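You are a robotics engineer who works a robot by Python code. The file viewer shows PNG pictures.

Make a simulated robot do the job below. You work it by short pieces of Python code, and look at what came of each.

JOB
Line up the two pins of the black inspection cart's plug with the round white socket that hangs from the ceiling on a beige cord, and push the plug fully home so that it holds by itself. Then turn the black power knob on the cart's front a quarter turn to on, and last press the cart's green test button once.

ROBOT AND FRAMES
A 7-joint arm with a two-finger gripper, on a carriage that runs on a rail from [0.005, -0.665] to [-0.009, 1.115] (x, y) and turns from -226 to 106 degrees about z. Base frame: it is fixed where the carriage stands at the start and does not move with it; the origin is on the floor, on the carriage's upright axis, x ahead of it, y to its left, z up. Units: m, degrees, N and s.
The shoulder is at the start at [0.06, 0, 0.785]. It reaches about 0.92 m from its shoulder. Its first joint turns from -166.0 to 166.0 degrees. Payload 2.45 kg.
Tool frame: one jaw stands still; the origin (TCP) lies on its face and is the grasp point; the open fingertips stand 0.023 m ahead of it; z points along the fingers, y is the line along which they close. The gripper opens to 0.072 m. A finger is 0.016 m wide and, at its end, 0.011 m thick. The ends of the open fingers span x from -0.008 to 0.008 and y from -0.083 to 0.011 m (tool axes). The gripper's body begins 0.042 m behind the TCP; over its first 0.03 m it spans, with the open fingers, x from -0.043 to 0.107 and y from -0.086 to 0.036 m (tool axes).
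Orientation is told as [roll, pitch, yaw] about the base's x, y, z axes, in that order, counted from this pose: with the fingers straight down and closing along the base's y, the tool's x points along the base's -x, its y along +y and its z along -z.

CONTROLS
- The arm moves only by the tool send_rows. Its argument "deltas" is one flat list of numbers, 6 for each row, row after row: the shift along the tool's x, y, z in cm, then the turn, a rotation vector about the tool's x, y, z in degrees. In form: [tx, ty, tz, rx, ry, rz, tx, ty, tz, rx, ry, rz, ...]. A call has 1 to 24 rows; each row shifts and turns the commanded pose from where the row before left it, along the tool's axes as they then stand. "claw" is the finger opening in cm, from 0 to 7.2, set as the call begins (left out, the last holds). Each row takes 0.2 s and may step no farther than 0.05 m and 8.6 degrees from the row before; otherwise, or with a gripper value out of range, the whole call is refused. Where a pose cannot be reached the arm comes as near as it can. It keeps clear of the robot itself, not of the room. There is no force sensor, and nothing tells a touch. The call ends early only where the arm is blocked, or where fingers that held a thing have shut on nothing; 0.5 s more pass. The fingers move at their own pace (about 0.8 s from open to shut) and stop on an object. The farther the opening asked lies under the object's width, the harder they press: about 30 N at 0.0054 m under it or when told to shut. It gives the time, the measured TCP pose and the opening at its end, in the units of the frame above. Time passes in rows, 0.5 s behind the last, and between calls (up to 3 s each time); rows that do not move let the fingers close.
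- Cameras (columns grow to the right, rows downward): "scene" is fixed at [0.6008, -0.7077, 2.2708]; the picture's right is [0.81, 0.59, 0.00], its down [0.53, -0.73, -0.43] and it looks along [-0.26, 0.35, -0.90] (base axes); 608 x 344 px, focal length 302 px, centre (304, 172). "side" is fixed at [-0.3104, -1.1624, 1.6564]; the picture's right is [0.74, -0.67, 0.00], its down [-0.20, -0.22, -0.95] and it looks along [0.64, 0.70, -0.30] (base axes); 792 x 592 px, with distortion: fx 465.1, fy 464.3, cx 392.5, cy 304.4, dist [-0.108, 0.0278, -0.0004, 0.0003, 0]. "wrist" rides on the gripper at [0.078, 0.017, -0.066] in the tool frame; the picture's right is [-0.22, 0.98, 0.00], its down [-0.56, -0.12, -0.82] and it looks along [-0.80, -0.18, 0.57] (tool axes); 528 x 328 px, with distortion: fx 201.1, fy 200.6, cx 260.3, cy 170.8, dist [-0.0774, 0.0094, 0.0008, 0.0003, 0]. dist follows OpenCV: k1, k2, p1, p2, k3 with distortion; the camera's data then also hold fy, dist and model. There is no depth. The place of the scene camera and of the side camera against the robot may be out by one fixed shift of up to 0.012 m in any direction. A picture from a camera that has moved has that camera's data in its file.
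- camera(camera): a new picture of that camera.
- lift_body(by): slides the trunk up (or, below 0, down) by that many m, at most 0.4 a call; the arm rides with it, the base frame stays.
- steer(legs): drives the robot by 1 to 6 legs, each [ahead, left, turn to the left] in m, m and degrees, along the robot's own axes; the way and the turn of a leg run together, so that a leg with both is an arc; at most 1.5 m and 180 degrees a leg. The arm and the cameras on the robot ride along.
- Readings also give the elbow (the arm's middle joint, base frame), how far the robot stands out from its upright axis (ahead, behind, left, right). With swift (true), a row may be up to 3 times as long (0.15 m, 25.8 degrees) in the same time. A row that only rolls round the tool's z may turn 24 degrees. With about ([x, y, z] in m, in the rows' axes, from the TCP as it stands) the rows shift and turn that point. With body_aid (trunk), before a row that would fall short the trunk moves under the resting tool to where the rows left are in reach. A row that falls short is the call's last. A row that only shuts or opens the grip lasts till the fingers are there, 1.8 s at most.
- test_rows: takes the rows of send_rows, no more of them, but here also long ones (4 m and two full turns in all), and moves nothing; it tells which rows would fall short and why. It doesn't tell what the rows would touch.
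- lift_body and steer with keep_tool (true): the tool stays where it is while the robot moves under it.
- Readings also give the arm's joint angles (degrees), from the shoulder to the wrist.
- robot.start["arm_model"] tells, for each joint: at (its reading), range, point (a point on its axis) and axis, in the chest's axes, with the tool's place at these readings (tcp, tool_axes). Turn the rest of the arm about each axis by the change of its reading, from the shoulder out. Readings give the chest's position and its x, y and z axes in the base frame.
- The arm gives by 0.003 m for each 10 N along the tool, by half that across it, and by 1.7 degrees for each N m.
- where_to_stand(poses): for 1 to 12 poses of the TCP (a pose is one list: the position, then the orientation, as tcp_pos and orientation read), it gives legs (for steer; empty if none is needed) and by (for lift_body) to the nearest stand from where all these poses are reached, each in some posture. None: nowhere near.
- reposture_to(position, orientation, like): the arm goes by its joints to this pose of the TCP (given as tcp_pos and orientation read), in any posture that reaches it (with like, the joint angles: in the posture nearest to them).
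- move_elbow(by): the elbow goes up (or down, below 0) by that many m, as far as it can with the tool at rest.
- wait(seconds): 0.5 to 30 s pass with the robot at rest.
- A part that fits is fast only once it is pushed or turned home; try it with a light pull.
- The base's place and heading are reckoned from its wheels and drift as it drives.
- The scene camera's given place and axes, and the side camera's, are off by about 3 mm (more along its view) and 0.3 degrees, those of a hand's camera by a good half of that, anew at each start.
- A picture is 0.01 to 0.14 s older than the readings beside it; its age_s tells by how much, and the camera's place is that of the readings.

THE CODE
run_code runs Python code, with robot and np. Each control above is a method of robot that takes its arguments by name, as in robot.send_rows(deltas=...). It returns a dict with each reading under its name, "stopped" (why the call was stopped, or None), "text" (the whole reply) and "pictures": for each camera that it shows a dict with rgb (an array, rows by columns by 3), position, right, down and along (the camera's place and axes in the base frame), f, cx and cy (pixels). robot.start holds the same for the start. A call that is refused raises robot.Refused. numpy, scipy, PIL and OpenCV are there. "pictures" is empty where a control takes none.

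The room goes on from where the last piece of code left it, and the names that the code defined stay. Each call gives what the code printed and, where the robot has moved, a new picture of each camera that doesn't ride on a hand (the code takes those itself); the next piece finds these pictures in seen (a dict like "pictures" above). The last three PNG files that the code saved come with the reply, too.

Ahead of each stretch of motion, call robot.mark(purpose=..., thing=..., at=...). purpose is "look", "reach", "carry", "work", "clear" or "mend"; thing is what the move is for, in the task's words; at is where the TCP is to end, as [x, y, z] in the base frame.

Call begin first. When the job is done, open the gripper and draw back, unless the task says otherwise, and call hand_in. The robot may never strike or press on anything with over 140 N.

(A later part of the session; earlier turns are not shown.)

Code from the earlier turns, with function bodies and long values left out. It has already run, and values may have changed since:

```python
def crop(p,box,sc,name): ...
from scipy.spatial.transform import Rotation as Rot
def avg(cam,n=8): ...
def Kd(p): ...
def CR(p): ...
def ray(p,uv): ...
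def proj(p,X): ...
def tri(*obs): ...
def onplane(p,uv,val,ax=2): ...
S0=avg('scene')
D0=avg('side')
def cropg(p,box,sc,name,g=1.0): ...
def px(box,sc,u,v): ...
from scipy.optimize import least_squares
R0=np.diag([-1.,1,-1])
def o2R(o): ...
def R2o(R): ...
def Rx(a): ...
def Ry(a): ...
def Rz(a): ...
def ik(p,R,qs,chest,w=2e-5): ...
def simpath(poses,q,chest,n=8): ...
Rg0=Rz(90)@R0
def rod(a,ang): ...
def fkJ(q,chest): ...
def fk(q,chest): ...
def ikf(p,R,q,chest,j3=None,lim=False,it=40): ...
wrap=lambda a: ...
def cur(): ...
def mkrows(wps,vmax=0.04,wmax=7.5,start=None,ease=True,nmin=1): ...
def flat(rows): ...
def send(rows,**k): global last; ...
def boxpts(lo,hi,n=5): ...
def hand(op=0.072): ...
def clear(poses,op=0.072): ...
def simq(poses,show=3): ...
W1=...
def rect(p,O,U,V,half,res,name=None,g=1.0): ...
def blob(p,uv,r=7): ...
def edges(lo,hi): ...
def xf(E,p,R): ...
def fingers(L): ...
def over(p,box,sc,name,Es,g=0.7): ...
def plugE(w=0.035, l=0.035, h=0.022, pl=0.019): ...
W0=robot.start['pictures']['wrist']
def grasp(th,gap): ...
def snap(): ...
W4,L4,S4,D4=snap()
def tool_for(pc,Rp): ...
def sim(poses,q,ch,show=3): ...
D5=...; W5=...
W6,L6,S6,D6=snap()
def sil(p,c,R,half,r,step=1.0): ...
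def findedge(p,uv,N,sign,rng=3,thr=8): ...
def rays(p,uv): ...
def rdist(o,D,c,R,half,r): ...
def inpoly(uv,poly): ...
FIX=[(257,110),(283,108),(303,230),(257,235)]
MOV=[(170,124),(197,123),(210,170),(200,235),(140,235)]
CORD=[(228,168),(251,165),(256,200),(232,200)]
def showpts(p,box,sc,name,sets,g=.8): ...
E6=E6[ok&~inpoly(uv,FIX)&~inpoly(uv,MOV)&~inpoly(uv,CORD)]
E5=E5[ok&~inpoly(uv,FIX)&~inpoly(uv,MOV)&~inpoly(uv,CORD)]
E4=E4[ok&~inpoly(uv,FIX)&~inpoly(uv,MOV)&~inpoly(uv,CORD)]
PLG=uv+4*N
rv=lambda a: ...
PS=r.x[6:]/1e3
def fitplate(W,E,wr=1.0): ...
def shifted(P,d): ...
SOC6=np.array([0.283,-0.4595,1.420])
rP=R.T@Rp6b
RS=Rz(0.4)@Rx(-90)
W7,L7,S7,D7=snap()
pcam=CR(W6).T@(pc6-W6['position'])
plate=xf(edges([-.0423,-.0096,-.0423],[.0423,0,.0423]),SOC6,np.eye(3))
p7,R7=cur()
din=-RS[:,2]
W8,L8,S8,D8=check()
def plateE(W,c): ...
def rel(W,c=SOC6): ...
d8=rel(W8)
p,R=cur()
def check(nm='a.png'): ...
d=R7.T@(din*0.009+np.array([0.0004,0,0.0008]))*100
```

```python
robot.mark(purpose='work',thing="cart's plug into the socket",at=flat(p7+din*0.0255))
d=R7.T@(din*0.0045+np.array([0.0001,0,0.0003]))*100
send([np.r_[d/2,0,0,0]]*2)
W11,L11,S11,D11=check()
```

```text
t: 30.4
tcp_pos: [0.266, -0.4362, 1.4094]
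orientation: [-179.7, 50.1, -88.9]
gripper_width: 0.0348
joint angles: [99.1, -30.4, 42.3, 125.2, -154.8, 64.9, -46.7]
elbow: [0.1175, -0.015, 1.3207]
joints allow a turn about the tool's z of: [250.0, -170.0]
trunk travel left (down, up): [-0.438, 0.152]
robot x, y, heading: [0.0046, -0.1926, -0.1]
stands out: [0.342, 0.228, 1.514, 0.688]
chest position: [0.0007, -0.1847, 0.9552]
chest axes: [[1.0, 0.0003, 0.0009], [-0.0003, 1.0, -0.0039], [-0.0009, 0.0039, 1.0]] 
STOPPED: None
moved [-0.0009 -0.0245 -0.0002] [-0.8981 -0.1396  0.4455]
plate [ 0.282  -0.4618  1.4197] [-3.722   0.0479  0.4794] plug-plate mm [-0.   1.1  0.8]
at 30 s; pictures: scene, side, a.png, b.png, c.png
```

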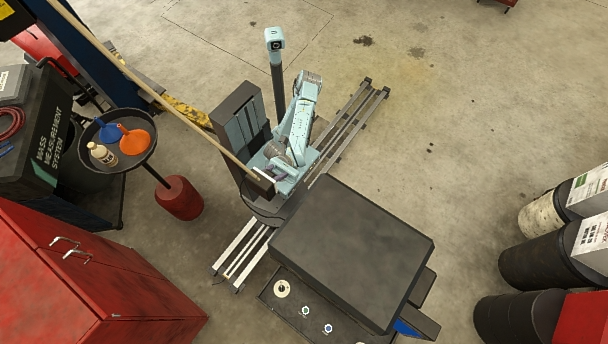

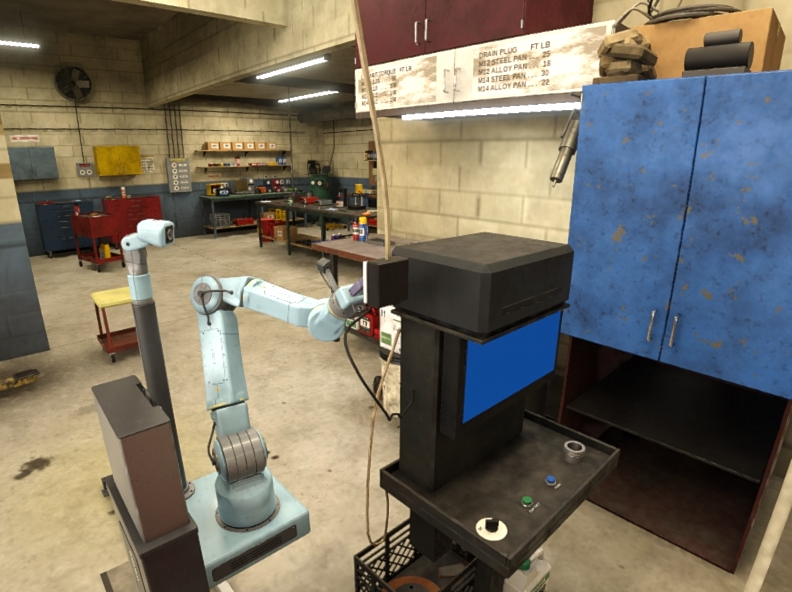

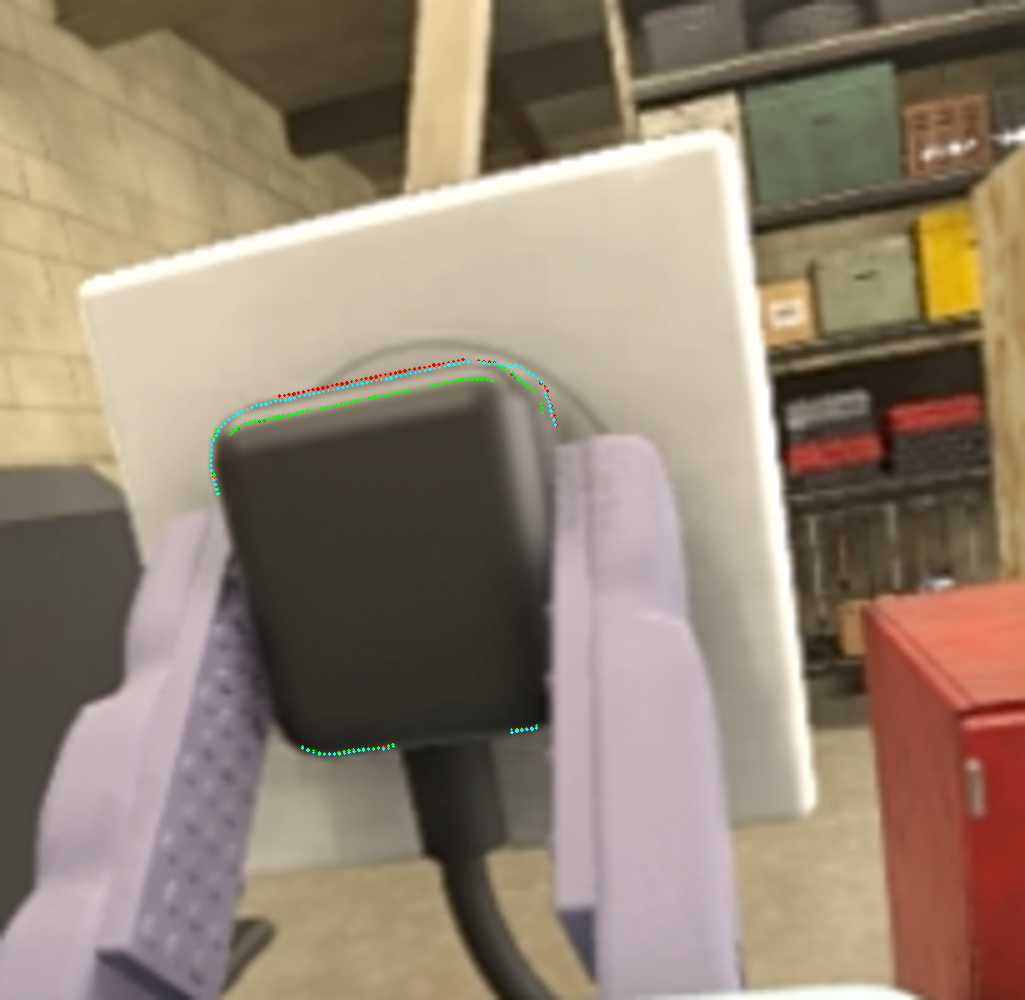

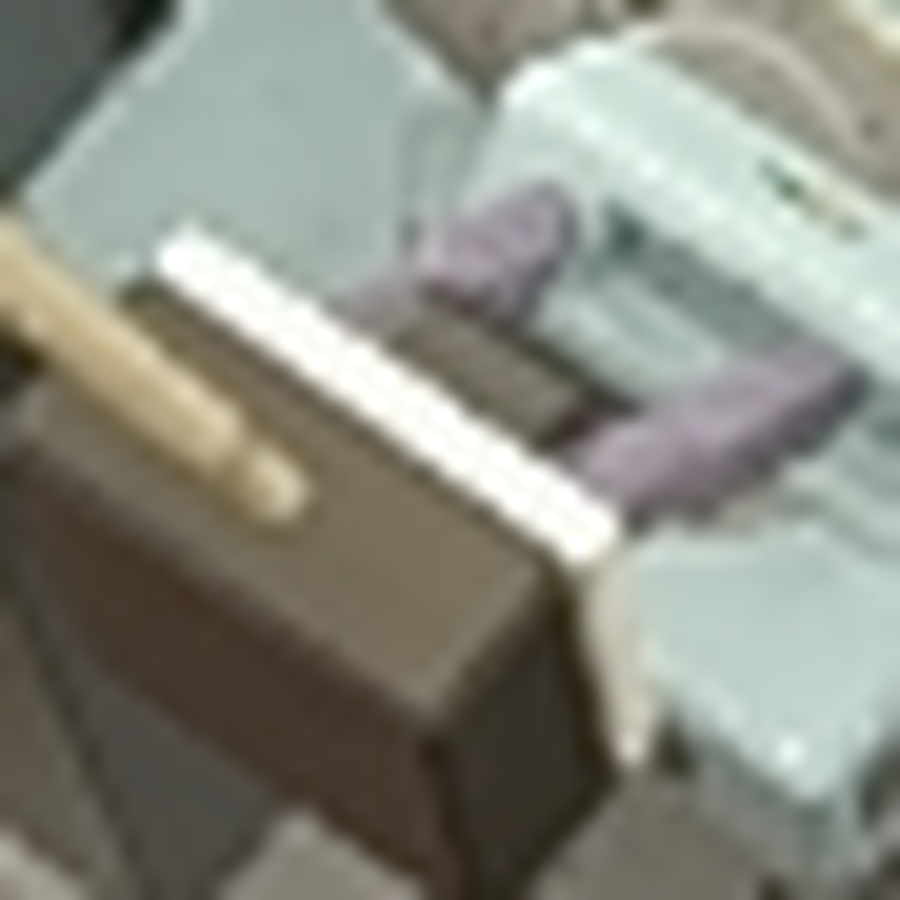

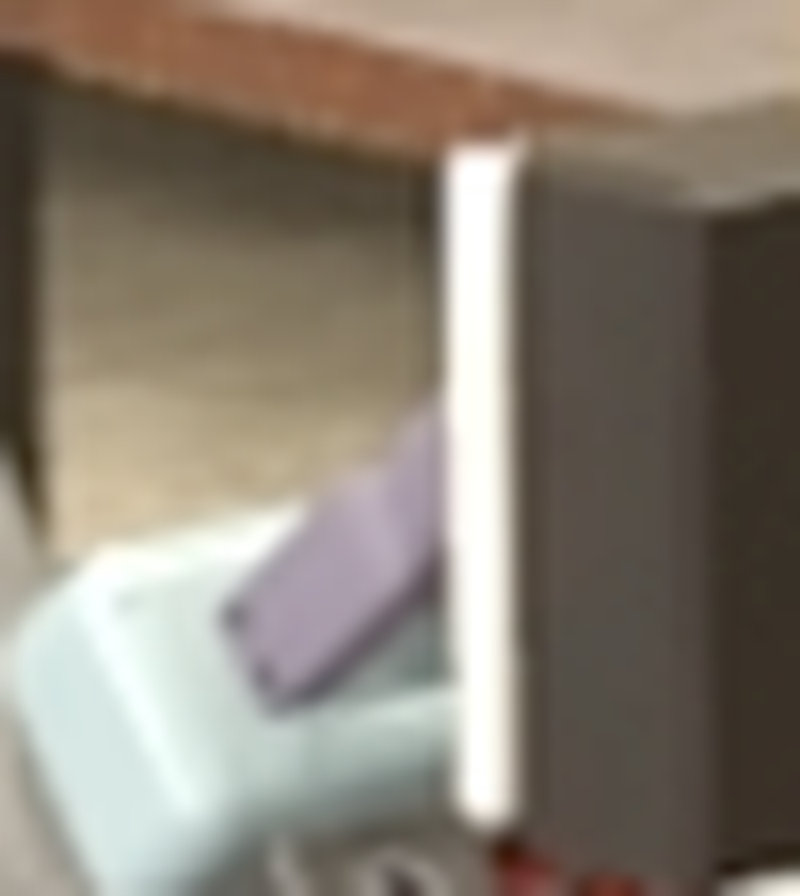

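```python
robot.mark(purpose='work',thing="cart's plug, light pull to check",at=flat(p7+din*0.0235))
d=R7.T@(-din*0.0200+np.array([-0.0011,0,-0.0026]))*100
send([np.r_[d*w,0,0,0] for w in (.35,.35,.2,.1)])
W12,L12,S12,D12=check()
```

```text
t: 31.3
tcp_pos: [0.2661, -0.4361, 1.4094]
orientation: [-179.6, 50.3, -89.0]
gripper_width: 0.0351
joint angles: [98.5, -31.3, 41.9, 125.4, -153.9, 64.5, -47.1]
elbow: [0.1124, -0.0055, 1.3157]
joints allow a turn about the tool's z of: [260.0, -170.0]
trunk travel left (down, up): [-0.438, 0.152]
robot x, y, heading: [0.0046, -0.1932, -0.1]
stands out: [0.342, 0.228, 1.515, 0.687]
chest position: [0.0019, -0.1892, 0.9546]
chest axes: [[1.0, -0.0005, 0.0], [0.0005, 1.0, 0.0003], [0.0, -0.0003, 1.0]] 
STOPPED: None
moved [-0.0008 -0.0244 -0.0002] [-0.6974 -0.1994  0.268 ]
plate [ 0.2825 -0.4622  1.4192] [-3.5863  0.1278  0.3035] plug-plate mm [-0.   1.1  0.8]
at 31 s; pictures: scene, side, a.png, b.png, c.png
```

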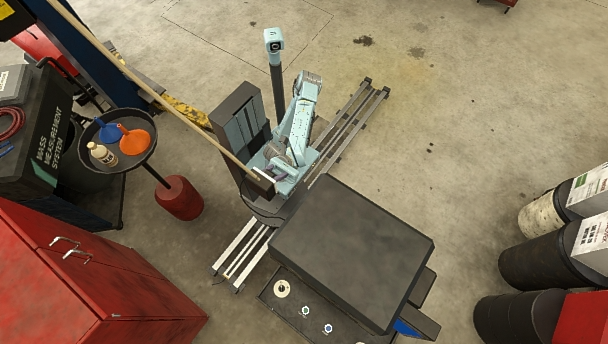

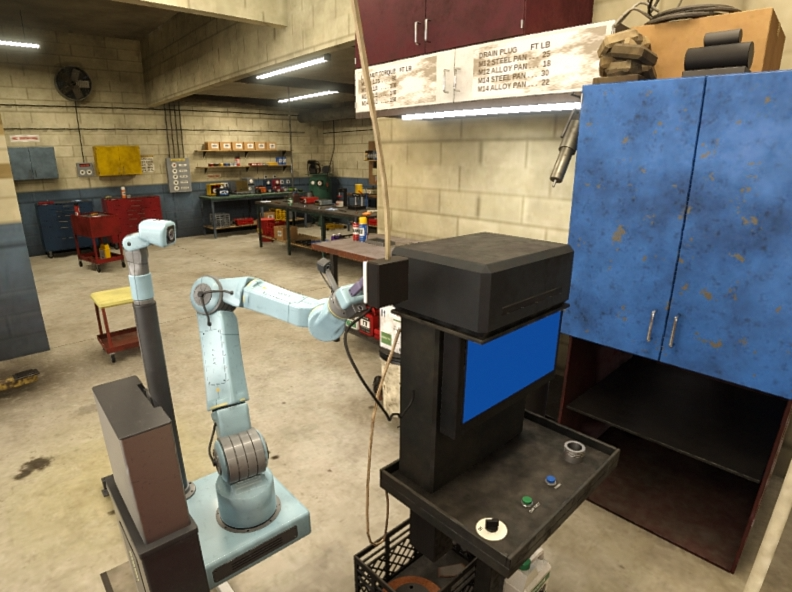

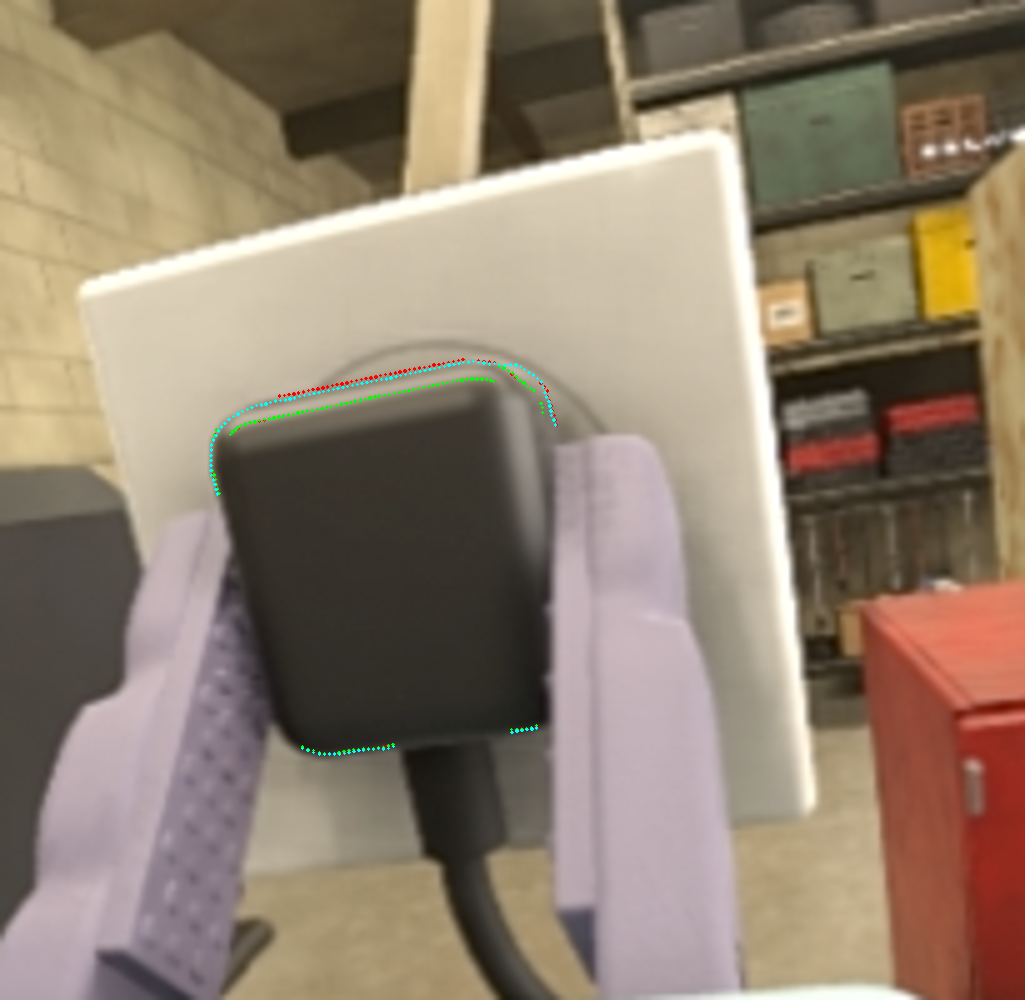

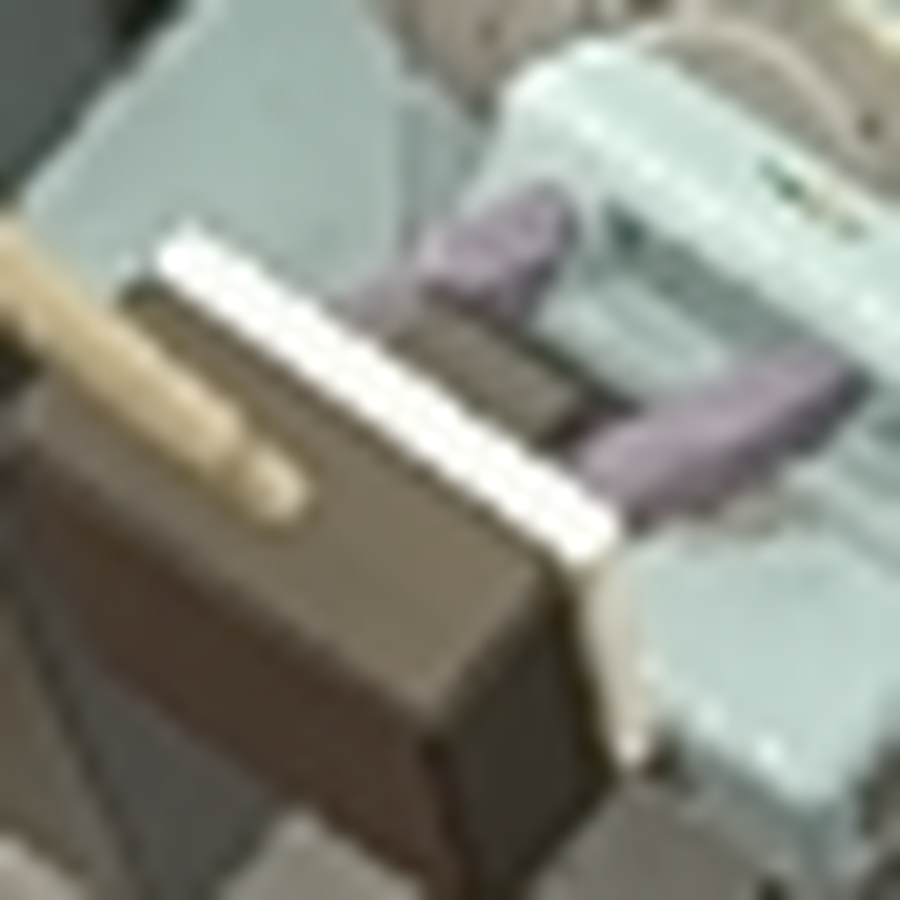

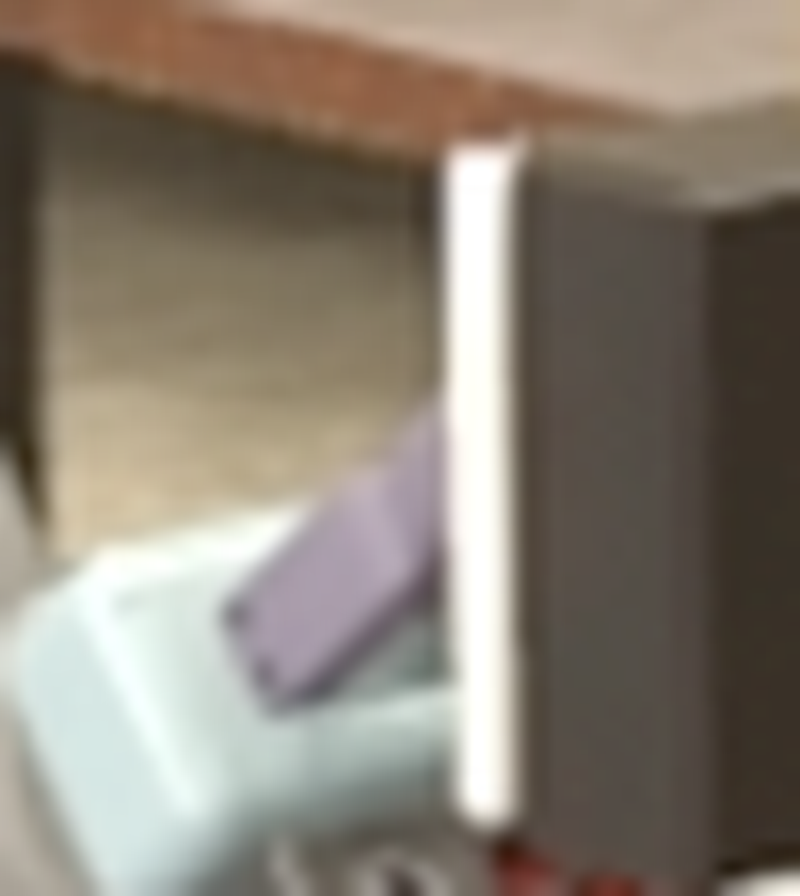

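```python
q_=lambda u,v:px((340,200),3,u,v)
print('tray corner',tri((S0,px((220,130),5,180,835)),(D0,q_(508,1080))))
print('monitor bottom right',tri((S0,px((220,130),5,1012,1040)),(D0,q_(643,510))))
for y in (-0.58,-0.60):
    print(y,[onplane(D0,q_(*uv),y,1) for uv in [(367,672),(345,717),(643,510),(383,420),(664,335)]])
print('shelf corner',onplane(D0,q_(425,432),0.405,0),'col',onplane(D0,q_(280,878),0.812),onplane(D0,q_(178,810),0.812),'tray back',onplane(D0,q_(122,808),0.85))
print('dial',tri((S0,px((265,272),14,235,235)),(D0,px((465,465),10,267,641)),),tri((W1,(244,187.3)),(D0,px((465,465),10,267,641))),tri((W1,(244,187.3)),(W0,px((70,70),5,618,634))))
print('knob top',tri((S0,px((265,272),14,232,232)),(D0,px((465,465),10,273,555))))
print('green top',tri((S0,px((265,272),14,570,537)),(D0,px((465,465),10,621,343))),tri((W0,px((70,70),5,705,745)),(D0,px((465,465),10,621,343))))
rect(W1,[0.451,-0.67,0.81],[1,0,0],[0,-1,0],0.06,0.00015,'a.png',1)
rect(S0,[0.451,-0.672,0.83],[1,0,0],[0,-1,0],0.06,0.00015,'b.png',1)
cropg(D12,(270,230,470,450),5,'c.png',.7)
```

```text
tray corner (array([ 0.3823, -0.7704,  0.8396]), [0.0038, 0.0038])
monitor bottom right (array([ 0.9918, -0.5087,  1.0052]), [0.0039, 0.0039])
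-0.58 [array([ 0.4381, -0.58  ,  1.0719]), array([ 0.4142, -0.58  ,  1.0419]), array([ 0.8575, -0.58  ,  1.0731]), array([ 0.4399, -0.58  ,  1.2814]), array([ 0.8577, -0.58  ,  1.2526])]
-0.6 [array([ 0.4124, -0.6   ,  1.0919]), array([ 0.3893, -0.6   ,  1.063 ]), array([ 0.8174, -0.6   ,  1.0931]), array([ 0.4141, -0.6   ,  1.2942]), array([ 0.8176, -0.6   ,  1.2665])]
shelf corner [ 0.405  -0.643   1.3007] col [ 0.4496 -0.4886  0.812 ] [ 0.449  -0.3565  0.812 ] tray back [ 0.3791 -0.3563  0.85  ]
dial (array([ 0.45  , -0.6757,  0.8166]), [0.0031, 0.0031]) (array([ 0.4567, -0.6722,  0.8065]), [0.0032, 0.0032]) (array([ 0.4515, -0.6666,  0.8138]), [0.0001, 0.0001])
knob top (array([ 0.4509, -0.6754,  0.8421]), [0.0022, 0.0022])
green top (array([ 0.5891, -0.6836,  0.8288]), [0.003, 0.003]) (array([ 0.5996, -0.6816,  0.8189]), [0.0012, 0.0012])
at 31 s; pictures: a.png, b.png, c.png
```

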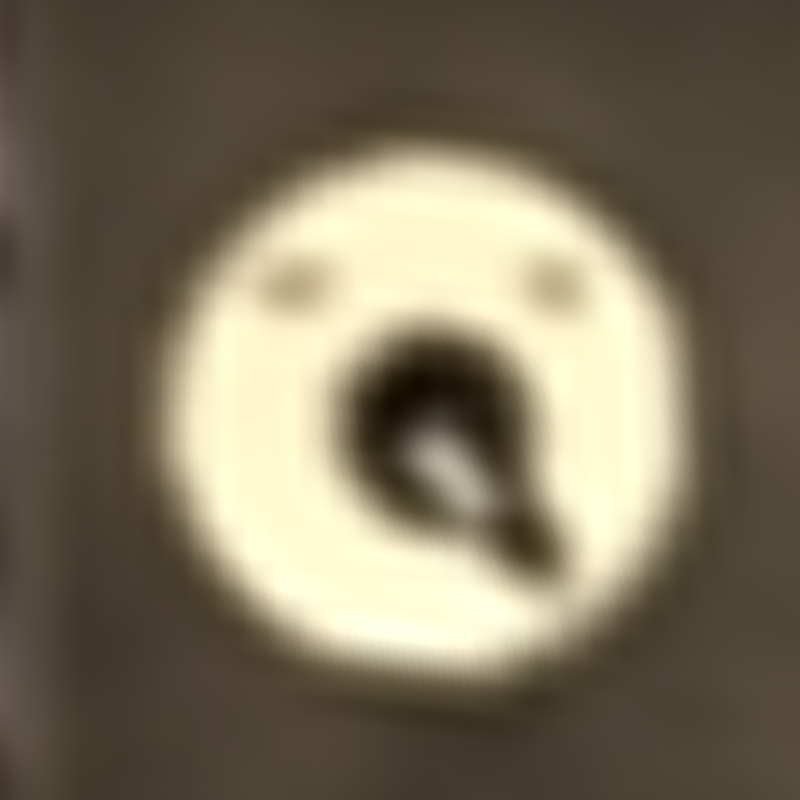

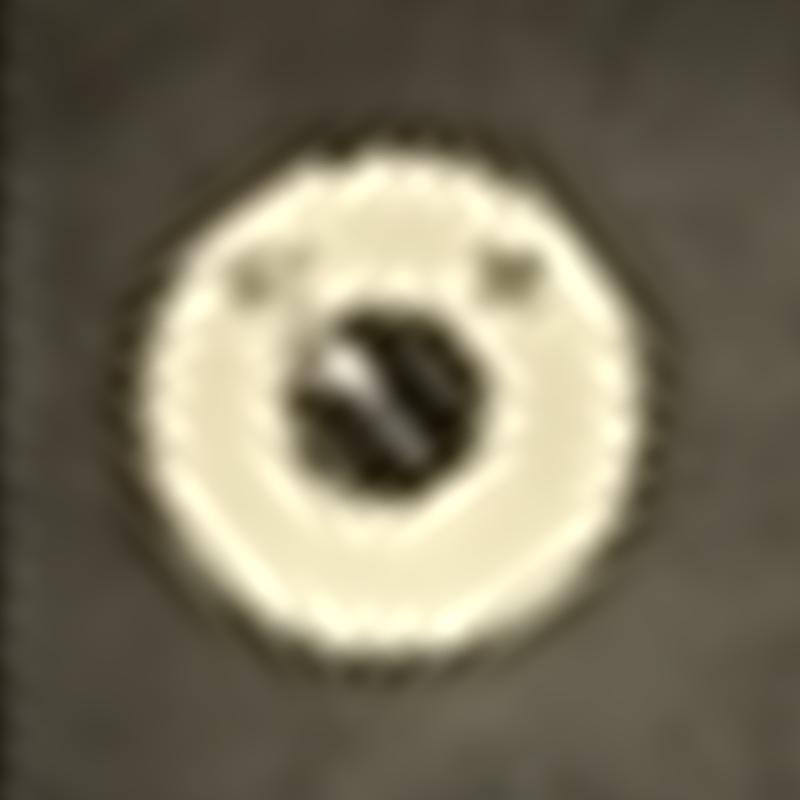

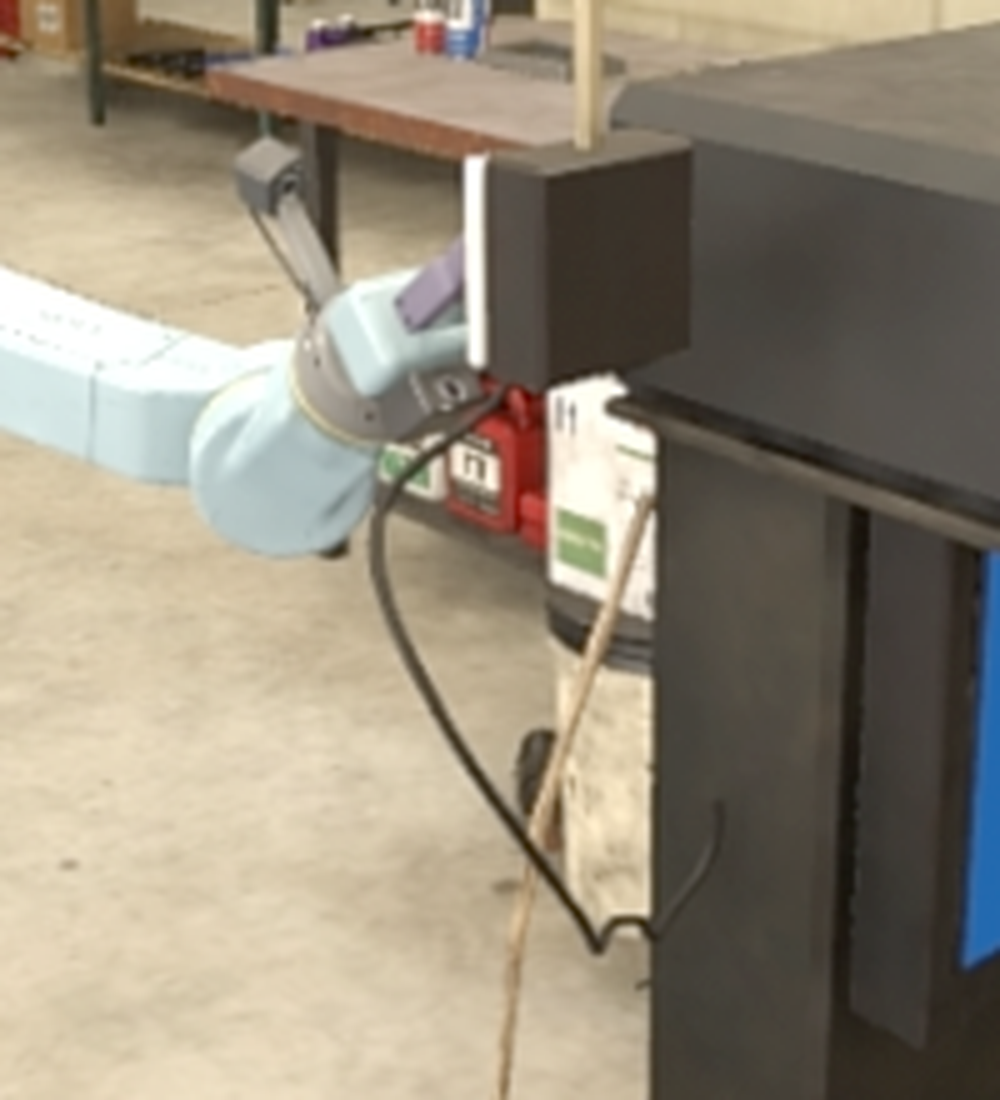

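```python
cropg(S12,(220,160,320,250),11,'a.png',.8)
print('cab floor corner',onplane(S0,(208,317),0))
print('cab top corner',tri((S0,(104,320)),(W5,(337,200))),tri((W1,(320,8)),(W5,(337,200))))
for uv in [(500,395),(400,480),(378,560),(440,710),(530,845),(598,945)]:
    u=px((270,230),5,*uv);print(uv,[onplane(D12,u,y,1) for y in (-0.45,-0.52)],[((proj(S12,onplane(D12,u,y,1))[0]-[220,160]+.5)*11).round() for y in (-0.4,-0.45,-0.52,-0.58)])
```

```text
cab floor corner [ 0.075  -1.0905  0.    ]
cab top corner (array([ 0.0933, -1.0895,  1.2013]), [0.0007, 0.0007]) (array([ 0.1147, -0.9684,  1.2565]), [0.002, 0.002])
(500, 395) [array([ 0.2745, -0.45  ,  1.3572]), array([ 0.217 , -0.52  ,  1.3866])] [array([773., 233.]), array([560., 254.]), array([242., 284.]), array([-49., 312.])]
(400, 480) [array([ 0.2214, -0.45  ,  1.3326]), array([ 0.1691, -0.52  ,  1.3644])] [array([635., 171.]), array([435., 193.]), array([135., 226.]), array([-141.,  257.])]
(378, 560) [array([ 0.209 , -0.45  ,  1.3009]), array([ 0.158 , -0.52  ,  1.3359])] [array([612., 193.]), array([418., 213.]), array([128., 244.]), array([-140.,  273.])]
(440, 710) [array([ 0.2387, -0.45  ,  1.2241]), array([ 0.1847, -0.52  ,  1.2666])] [array([703., 340.]), array([517., 354.]), array([236., 376.]), array([-25., 396.])]
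(530, 845) [array([ 0.2875, -0.45  ,  1.1411]), array([ 0.2288, -0.52  ,  1.1917])] [array([829., 509.]), array([649., 516.]), array([375., 528.]), array([118., 539.])]
(598, 945) [array([ 0.3284, -0.45  ,  1.0724]), array([ 0.2656, -0.52  ,  1.1298])] [array([925., 636.]), array([749., 639.]), array([480., 643.]), array([227., 648.])]
at 31 s; pictures: a.png
```

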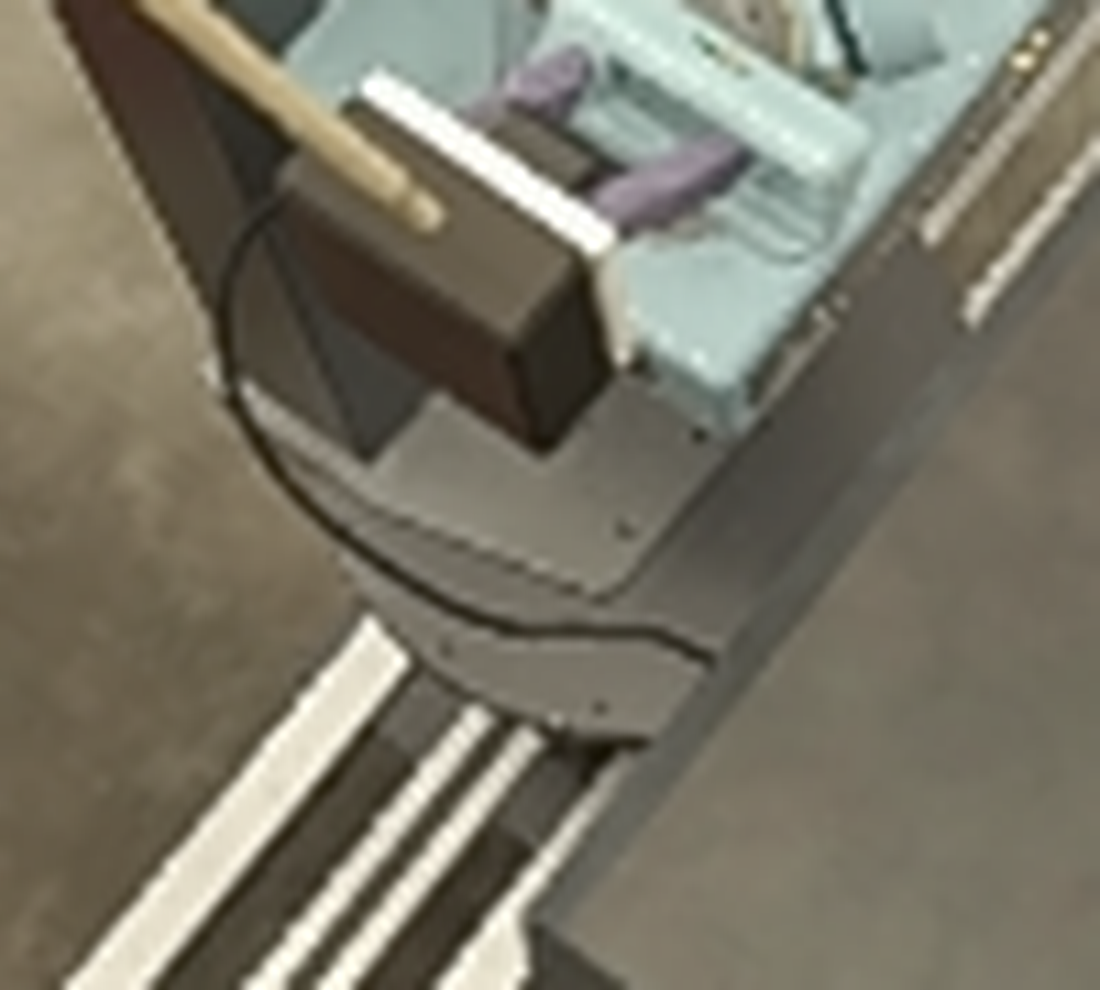

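```python
KN=np.array([0.4525,-0.670,0.812]);BT=np.array([0.592,-0.679,0.824])
for cz in (0.65,0.72):
  for cy in (-0.62,-0.655):
    ch=np.array([0.004,cy,cz])
    for psi in (135,45,-45,-135):
        q,e=ikf(KN+[0,0,.035],Rz(psi)@R0,[5,10,0,90,-30,100,-30-psi],ch,0);print(cz,cy,psi,q.round(0),round(e,4),fk(q,ch)[2][3].round(2))
p,R=cur()
wp=[(p+[-0.004,0.012,-0.003],R),(p+[-0.008,0.06,-0.02],Rx(8)@R),([0.20,-0.35,1.30],Rx(-70)@Rz(-15)@Rg0),([0.13,-0.37,1.15],Rz(45)@R0)]
rows,poses=mkrows(wp,wmax=8.2);print(len(rows),robot.test_rows(deltas=flat(rows))['text'],clear(poses,.045));simq(poses,2)
```

```text
0.65 -0.62 135 [   7.    4.    0.   97.  -28.   95. -171.] 0.0 [ 0.13 -0.63  1.05]
0.65 -0.62 45 [  7.   4.   0.  97. -28.  95. -81.] 0.0 [ 0.13 -0.63  1.05]
0.65 -0.62 -45 [  7.   4.   0.  97. -28.  95.   9.] 0.0 [ 0.13 -0.63  1.05]
0.65 -0.62 -135 [  7.   4.   0.  97. -28.  95.  99.] 0.0 [ 0.13 -0.63  1.05]
0.65 -0.655 135 [   2.    4.    0.   97.  -28.   95. -166.] 0.0 [ 0.13 -0.66  1.05]
0.65 -0.655 45 [  2.   4.   0.  97. -28.  95. -76.] 0.0 [ 0.13 -0.66  1.05]
0.65 -0.655 -45 [  2.   4.   0.  97. -28.  95.  14.] 0.0 [ 0.13 -0.66  1.05]
0.65 -0.655 -135 [  2.   4.   0.  97. -28.  95. 104.] 0.0 [ 0.13 -0.66  1.05]
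0.72 -0.62 135 [   7.    6.    0.  107.  -22.   79. -165.] 0.0 [ 0.14 -0.63  1.12]
0.72 -0.62 45 [  7.   6.   0. 107. -22.  79. -75.] 0.0 [ 0.14 -0.63  1.12]
0.72 -0.62 -45 [  7.   6.   0. 107. -22.  79.  15.] 0.0 [ 0.14 -0.63  1.12]
0.72 -0.62 -135 [  7.   6.   0. 107. -22.  79. 105.] 0.0 [ 0.14 -0.63  1.12]
0.72 -0.655 135 [   2.    5.    0.  108.  -22.   79. -160.] 0.0 [ 0.14 -0.66  1.12]
0.72 -0.655 45 [  2.   5.   0. 108. -22.  79. -70.] 0.0 [ 0.14 -0.66  1.12]
0.72 -0.655 -45 [  2.   5.   0. 108. -22.  79.  20.] 0.0 [ 0.14 -0.66  1.12]
0.72 -0.655 -135 [  2.   5.   0. 108. -22.  79. 110.] 0.0 [ 0.14 -0.66  1.12]
19 every row is in reach {'socket': (0.025, 0), 'cord': (0.066, 0), 'head': (0.062, 0), 'column': (0.073, 0)}
0 [ 0.261 -0.418  1.405] [  96.  -34.   40.  127. -152.   63.  -47.] 0.0 [0.11 0.01 1.31]
2 [ 0.255 -0.371  1.381] [  90.  -44.   37.  128. -123.   44.  -61.] 0.0 [0.08 0.07 1.27]
4 [ 0.239 -0.359  1.355] [ 85. -46.  33. 126. -87.  37. -89.] 0.0 [0.06 0.08 1.26]
6 [ 0.219 -0.352  1.329] [  73.  -44.   28.  123.  -68.   48. -110.] 0.0 [0.01 0.06 1.27]
8 [ 0.2   -0.35   1.301] [  66.  -42.   23.  121.  -57.   60. -120.] 0.0 [-0.02  0.04  1.28]
10 [ 0.184 -0.35   1.271] [  63.  -40.   18.  120.  -49.   71. -126.] 0.0 [-0.03  0.02  1.29]
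12 [ 0.169 -0.352  1.24 ] [  62.  -37.   14.  119.  -44.   81. -131.] 0.0 [-0.03  0.    1.3 ]
14 [ 0.154 -0.356  1.208] [  62.  -33.    8.  120.  -40.   89. -134.] 0.0 [-0.02 -0.02  1.31]
16 [ 0.14  -0.363  1.176] [  62.  -29.    2.  121.  -35.   95. -137.] 0.0 [-0.01 -0.05  1.33]
18 [ 0.13 -0.37  1.15] [  62.  -25.   -4.  123.  -32.   98. -141.] 0.0 [-0.   -0.07  1.34]
at 31 s; pictures: scene, side
```

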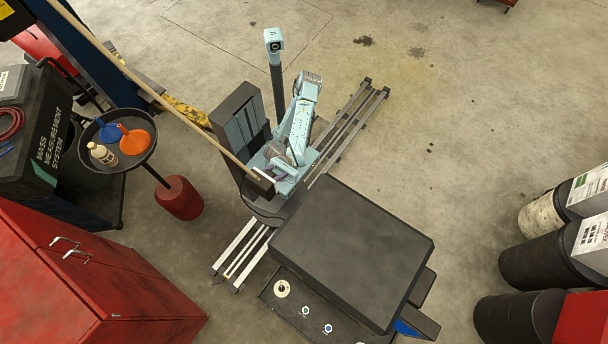

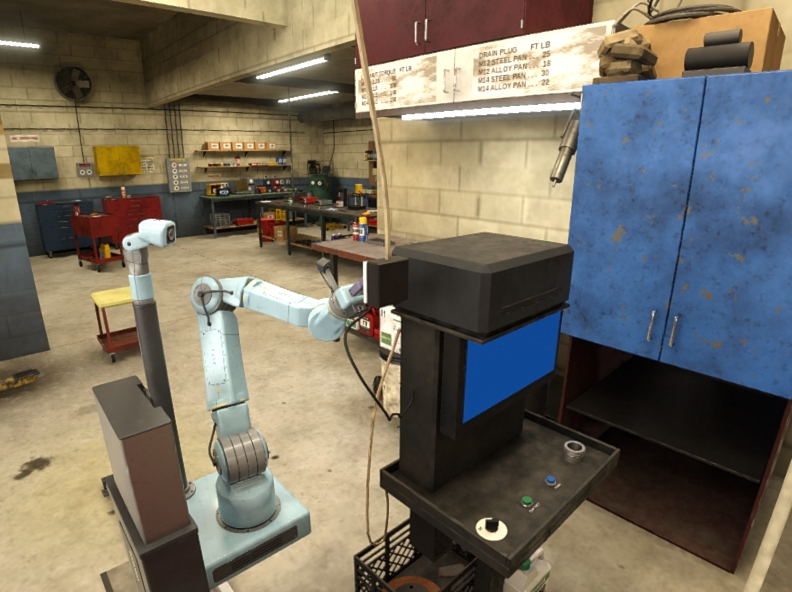

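```python
print('cam to plate',W11['position'][1]+0.4618,W12['position'][1]+0.4622)
p,R=cur()
for y in (0.005,-0.04):print('tip corner y',(p+R@[-.008,y,.023])[1],'cam to corner',-(R@(np.array([-.008,y,.023])-[.0775,.0175,-.066]))[1])
cropg(D4,(422,222,456,252),30,'a.png',.6)
cropg(D5,(338,186,372,214),30,'b.png',.6)
over(shifted(S12,(-2.3,0.4)),(245,155,290,200),22,'c.png',[plate,xf(plugE(.036,.039,.022),SOC6,RS)])
```

```text
cam to plate 0.12429999999999997 0.1245
tip corner y -0.4589656370318392 cam to corner 0.12293061892145424
tip corner y -0.45842197310238647 cam to corner 0.12238695499200157
at 31 s; pictures: a.png, b.png, c.png
```

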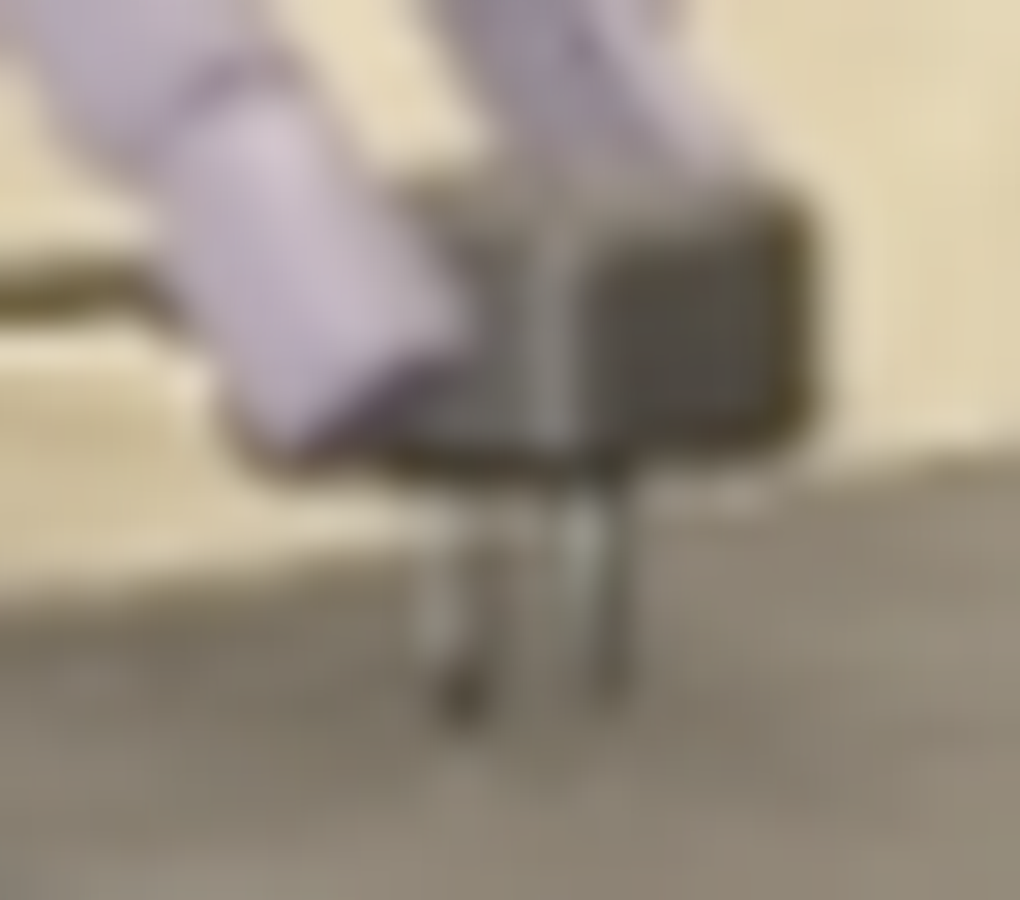

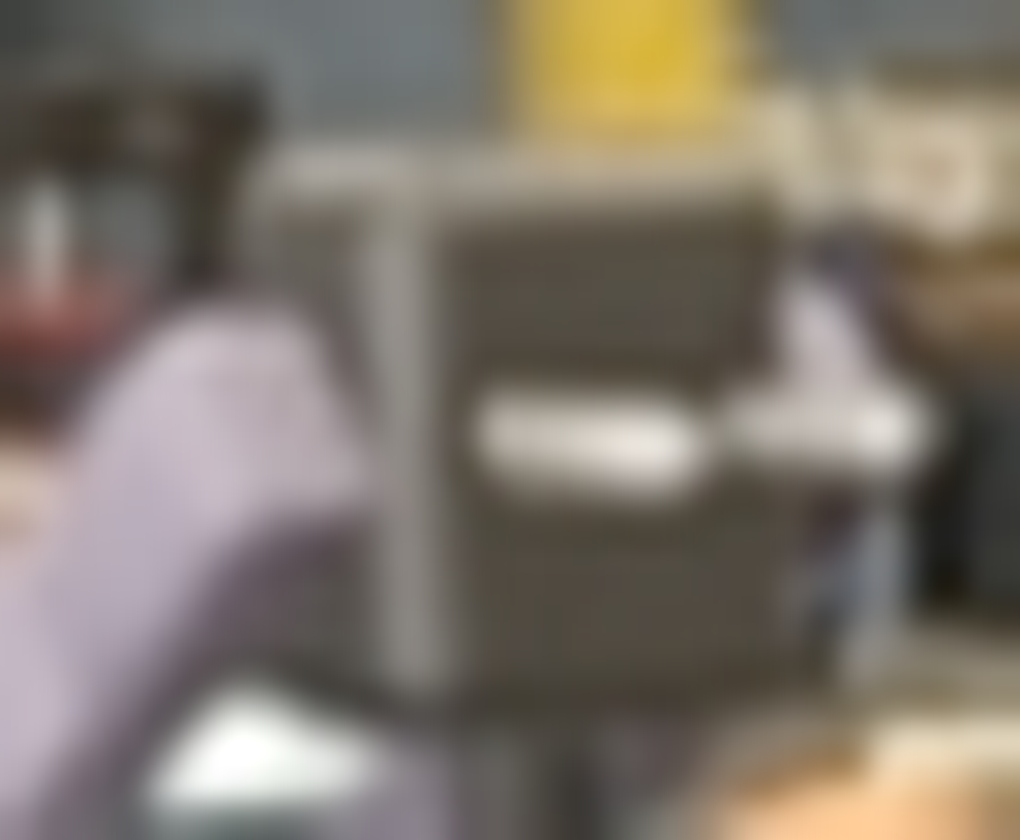

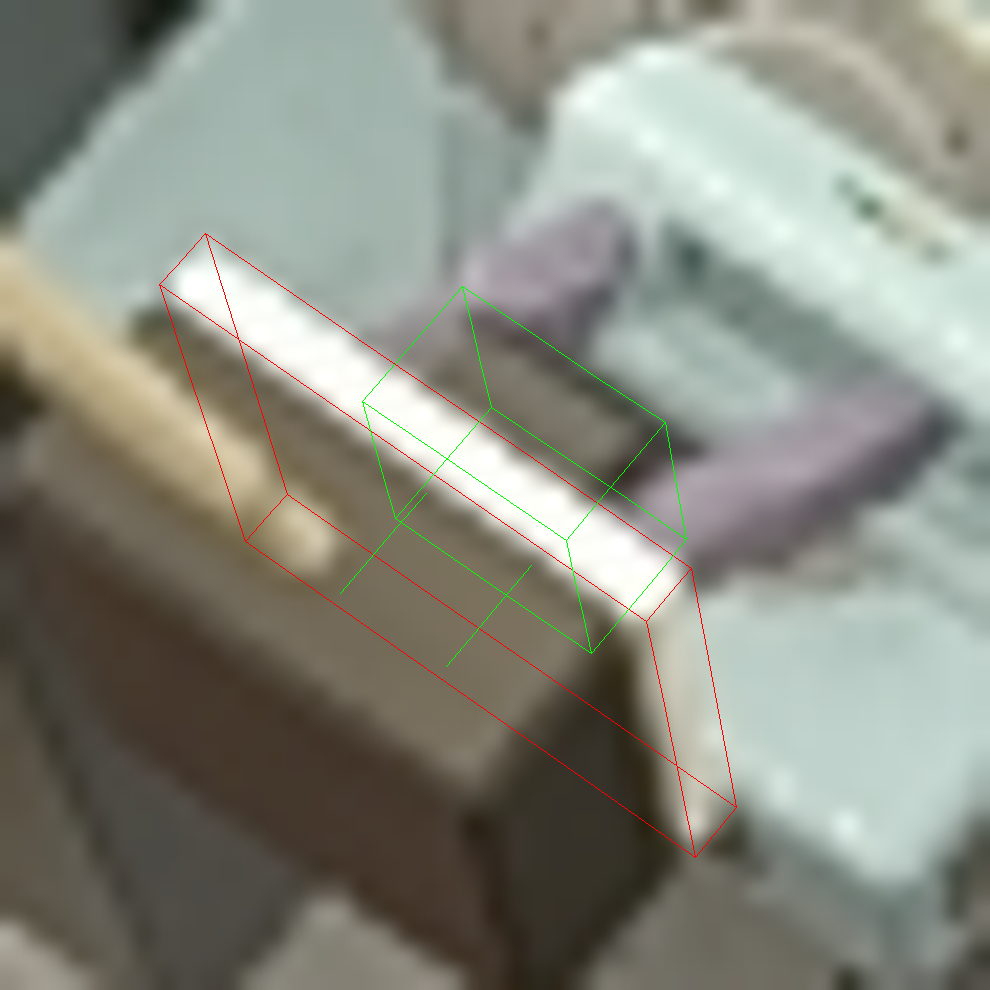

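```python
p,R=cur();p=p+[0,0.002,0]
r1,p1=mkrows([(p+[-0.004,0.006,-0.001],R)],start=(p,R))
wp=[(p+[-0.008,0.055,-0.016],Rx(6)@R),([0.20,-0.345,1.30],Rx(-70)@Rz(-15)@Rg0),([0.12,-0.375,1.165],Rz(45)@R0)]
rows,poses=mkrows(wp,wmax=8.2,start=p1[-1]);rows=np.vstack([np.zeros(6),r1,rows])
t=robot.test_rows(deltas=flat(rows));print(len(rows),t['text'],[x[0].round(3) for x in poses[:4]])
if 'every row' in t['text']:
    robot.mark(purpose='clear',thing="cart's plug",at=[0.12,-0.375,1.165])
    send(rows,claw=4.6)
    W13,L13,S13,D13=snap()
    over(shifted(S13,(-2.3,0.4)),(245,155,290,200),22,'a.png',[plate,xf(plugE(.036,.039,.022),SOC6,RS)])
    cropg(S13,(220,160,320,250),11,'b.png',.8);cropg(D13,(270,230,470,450),5,'c.png',.7)
```

```text
21 every row is in reach [array([ 0.261, -0.409,  1.404]), array([ 0.257, -0.377,  1.391]), array([ 0.25 , -0.365,  1.375]), array([ 0.241, -0.358,  1.361])]
t: 37.3
tcp_pos: [0.1204, -0.372, 1.1642]
orientation: [0.2, -0.6, 45.0]
gripper_width: 0.046
joint angles: [76.9, -24.3, 2.4, 120.0, -30.4, 102.2, -151.7]
elbow: [0.0344, -0.0602, 1.34]
joints allow a turn about the tool's z of: [360.0, -50.0]
trunk travel left (down, up): [-0.438, 0.152]
robot x, y, heading: [0.0046, -0.1927, -0.1]
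stands out: [0.218, 0.228, 1.514, 0.687]
chest position: [0.0014, -0.1879, 0.9545]
chest axes: [[1.0, 0.0, 0.0], [0.0, 1.0, -0.0001], [0.0, 0.0001, 1.0]] 
STOPPED: None
at 37 s; pictures: scene, side, a.png, b.png, c.png
```

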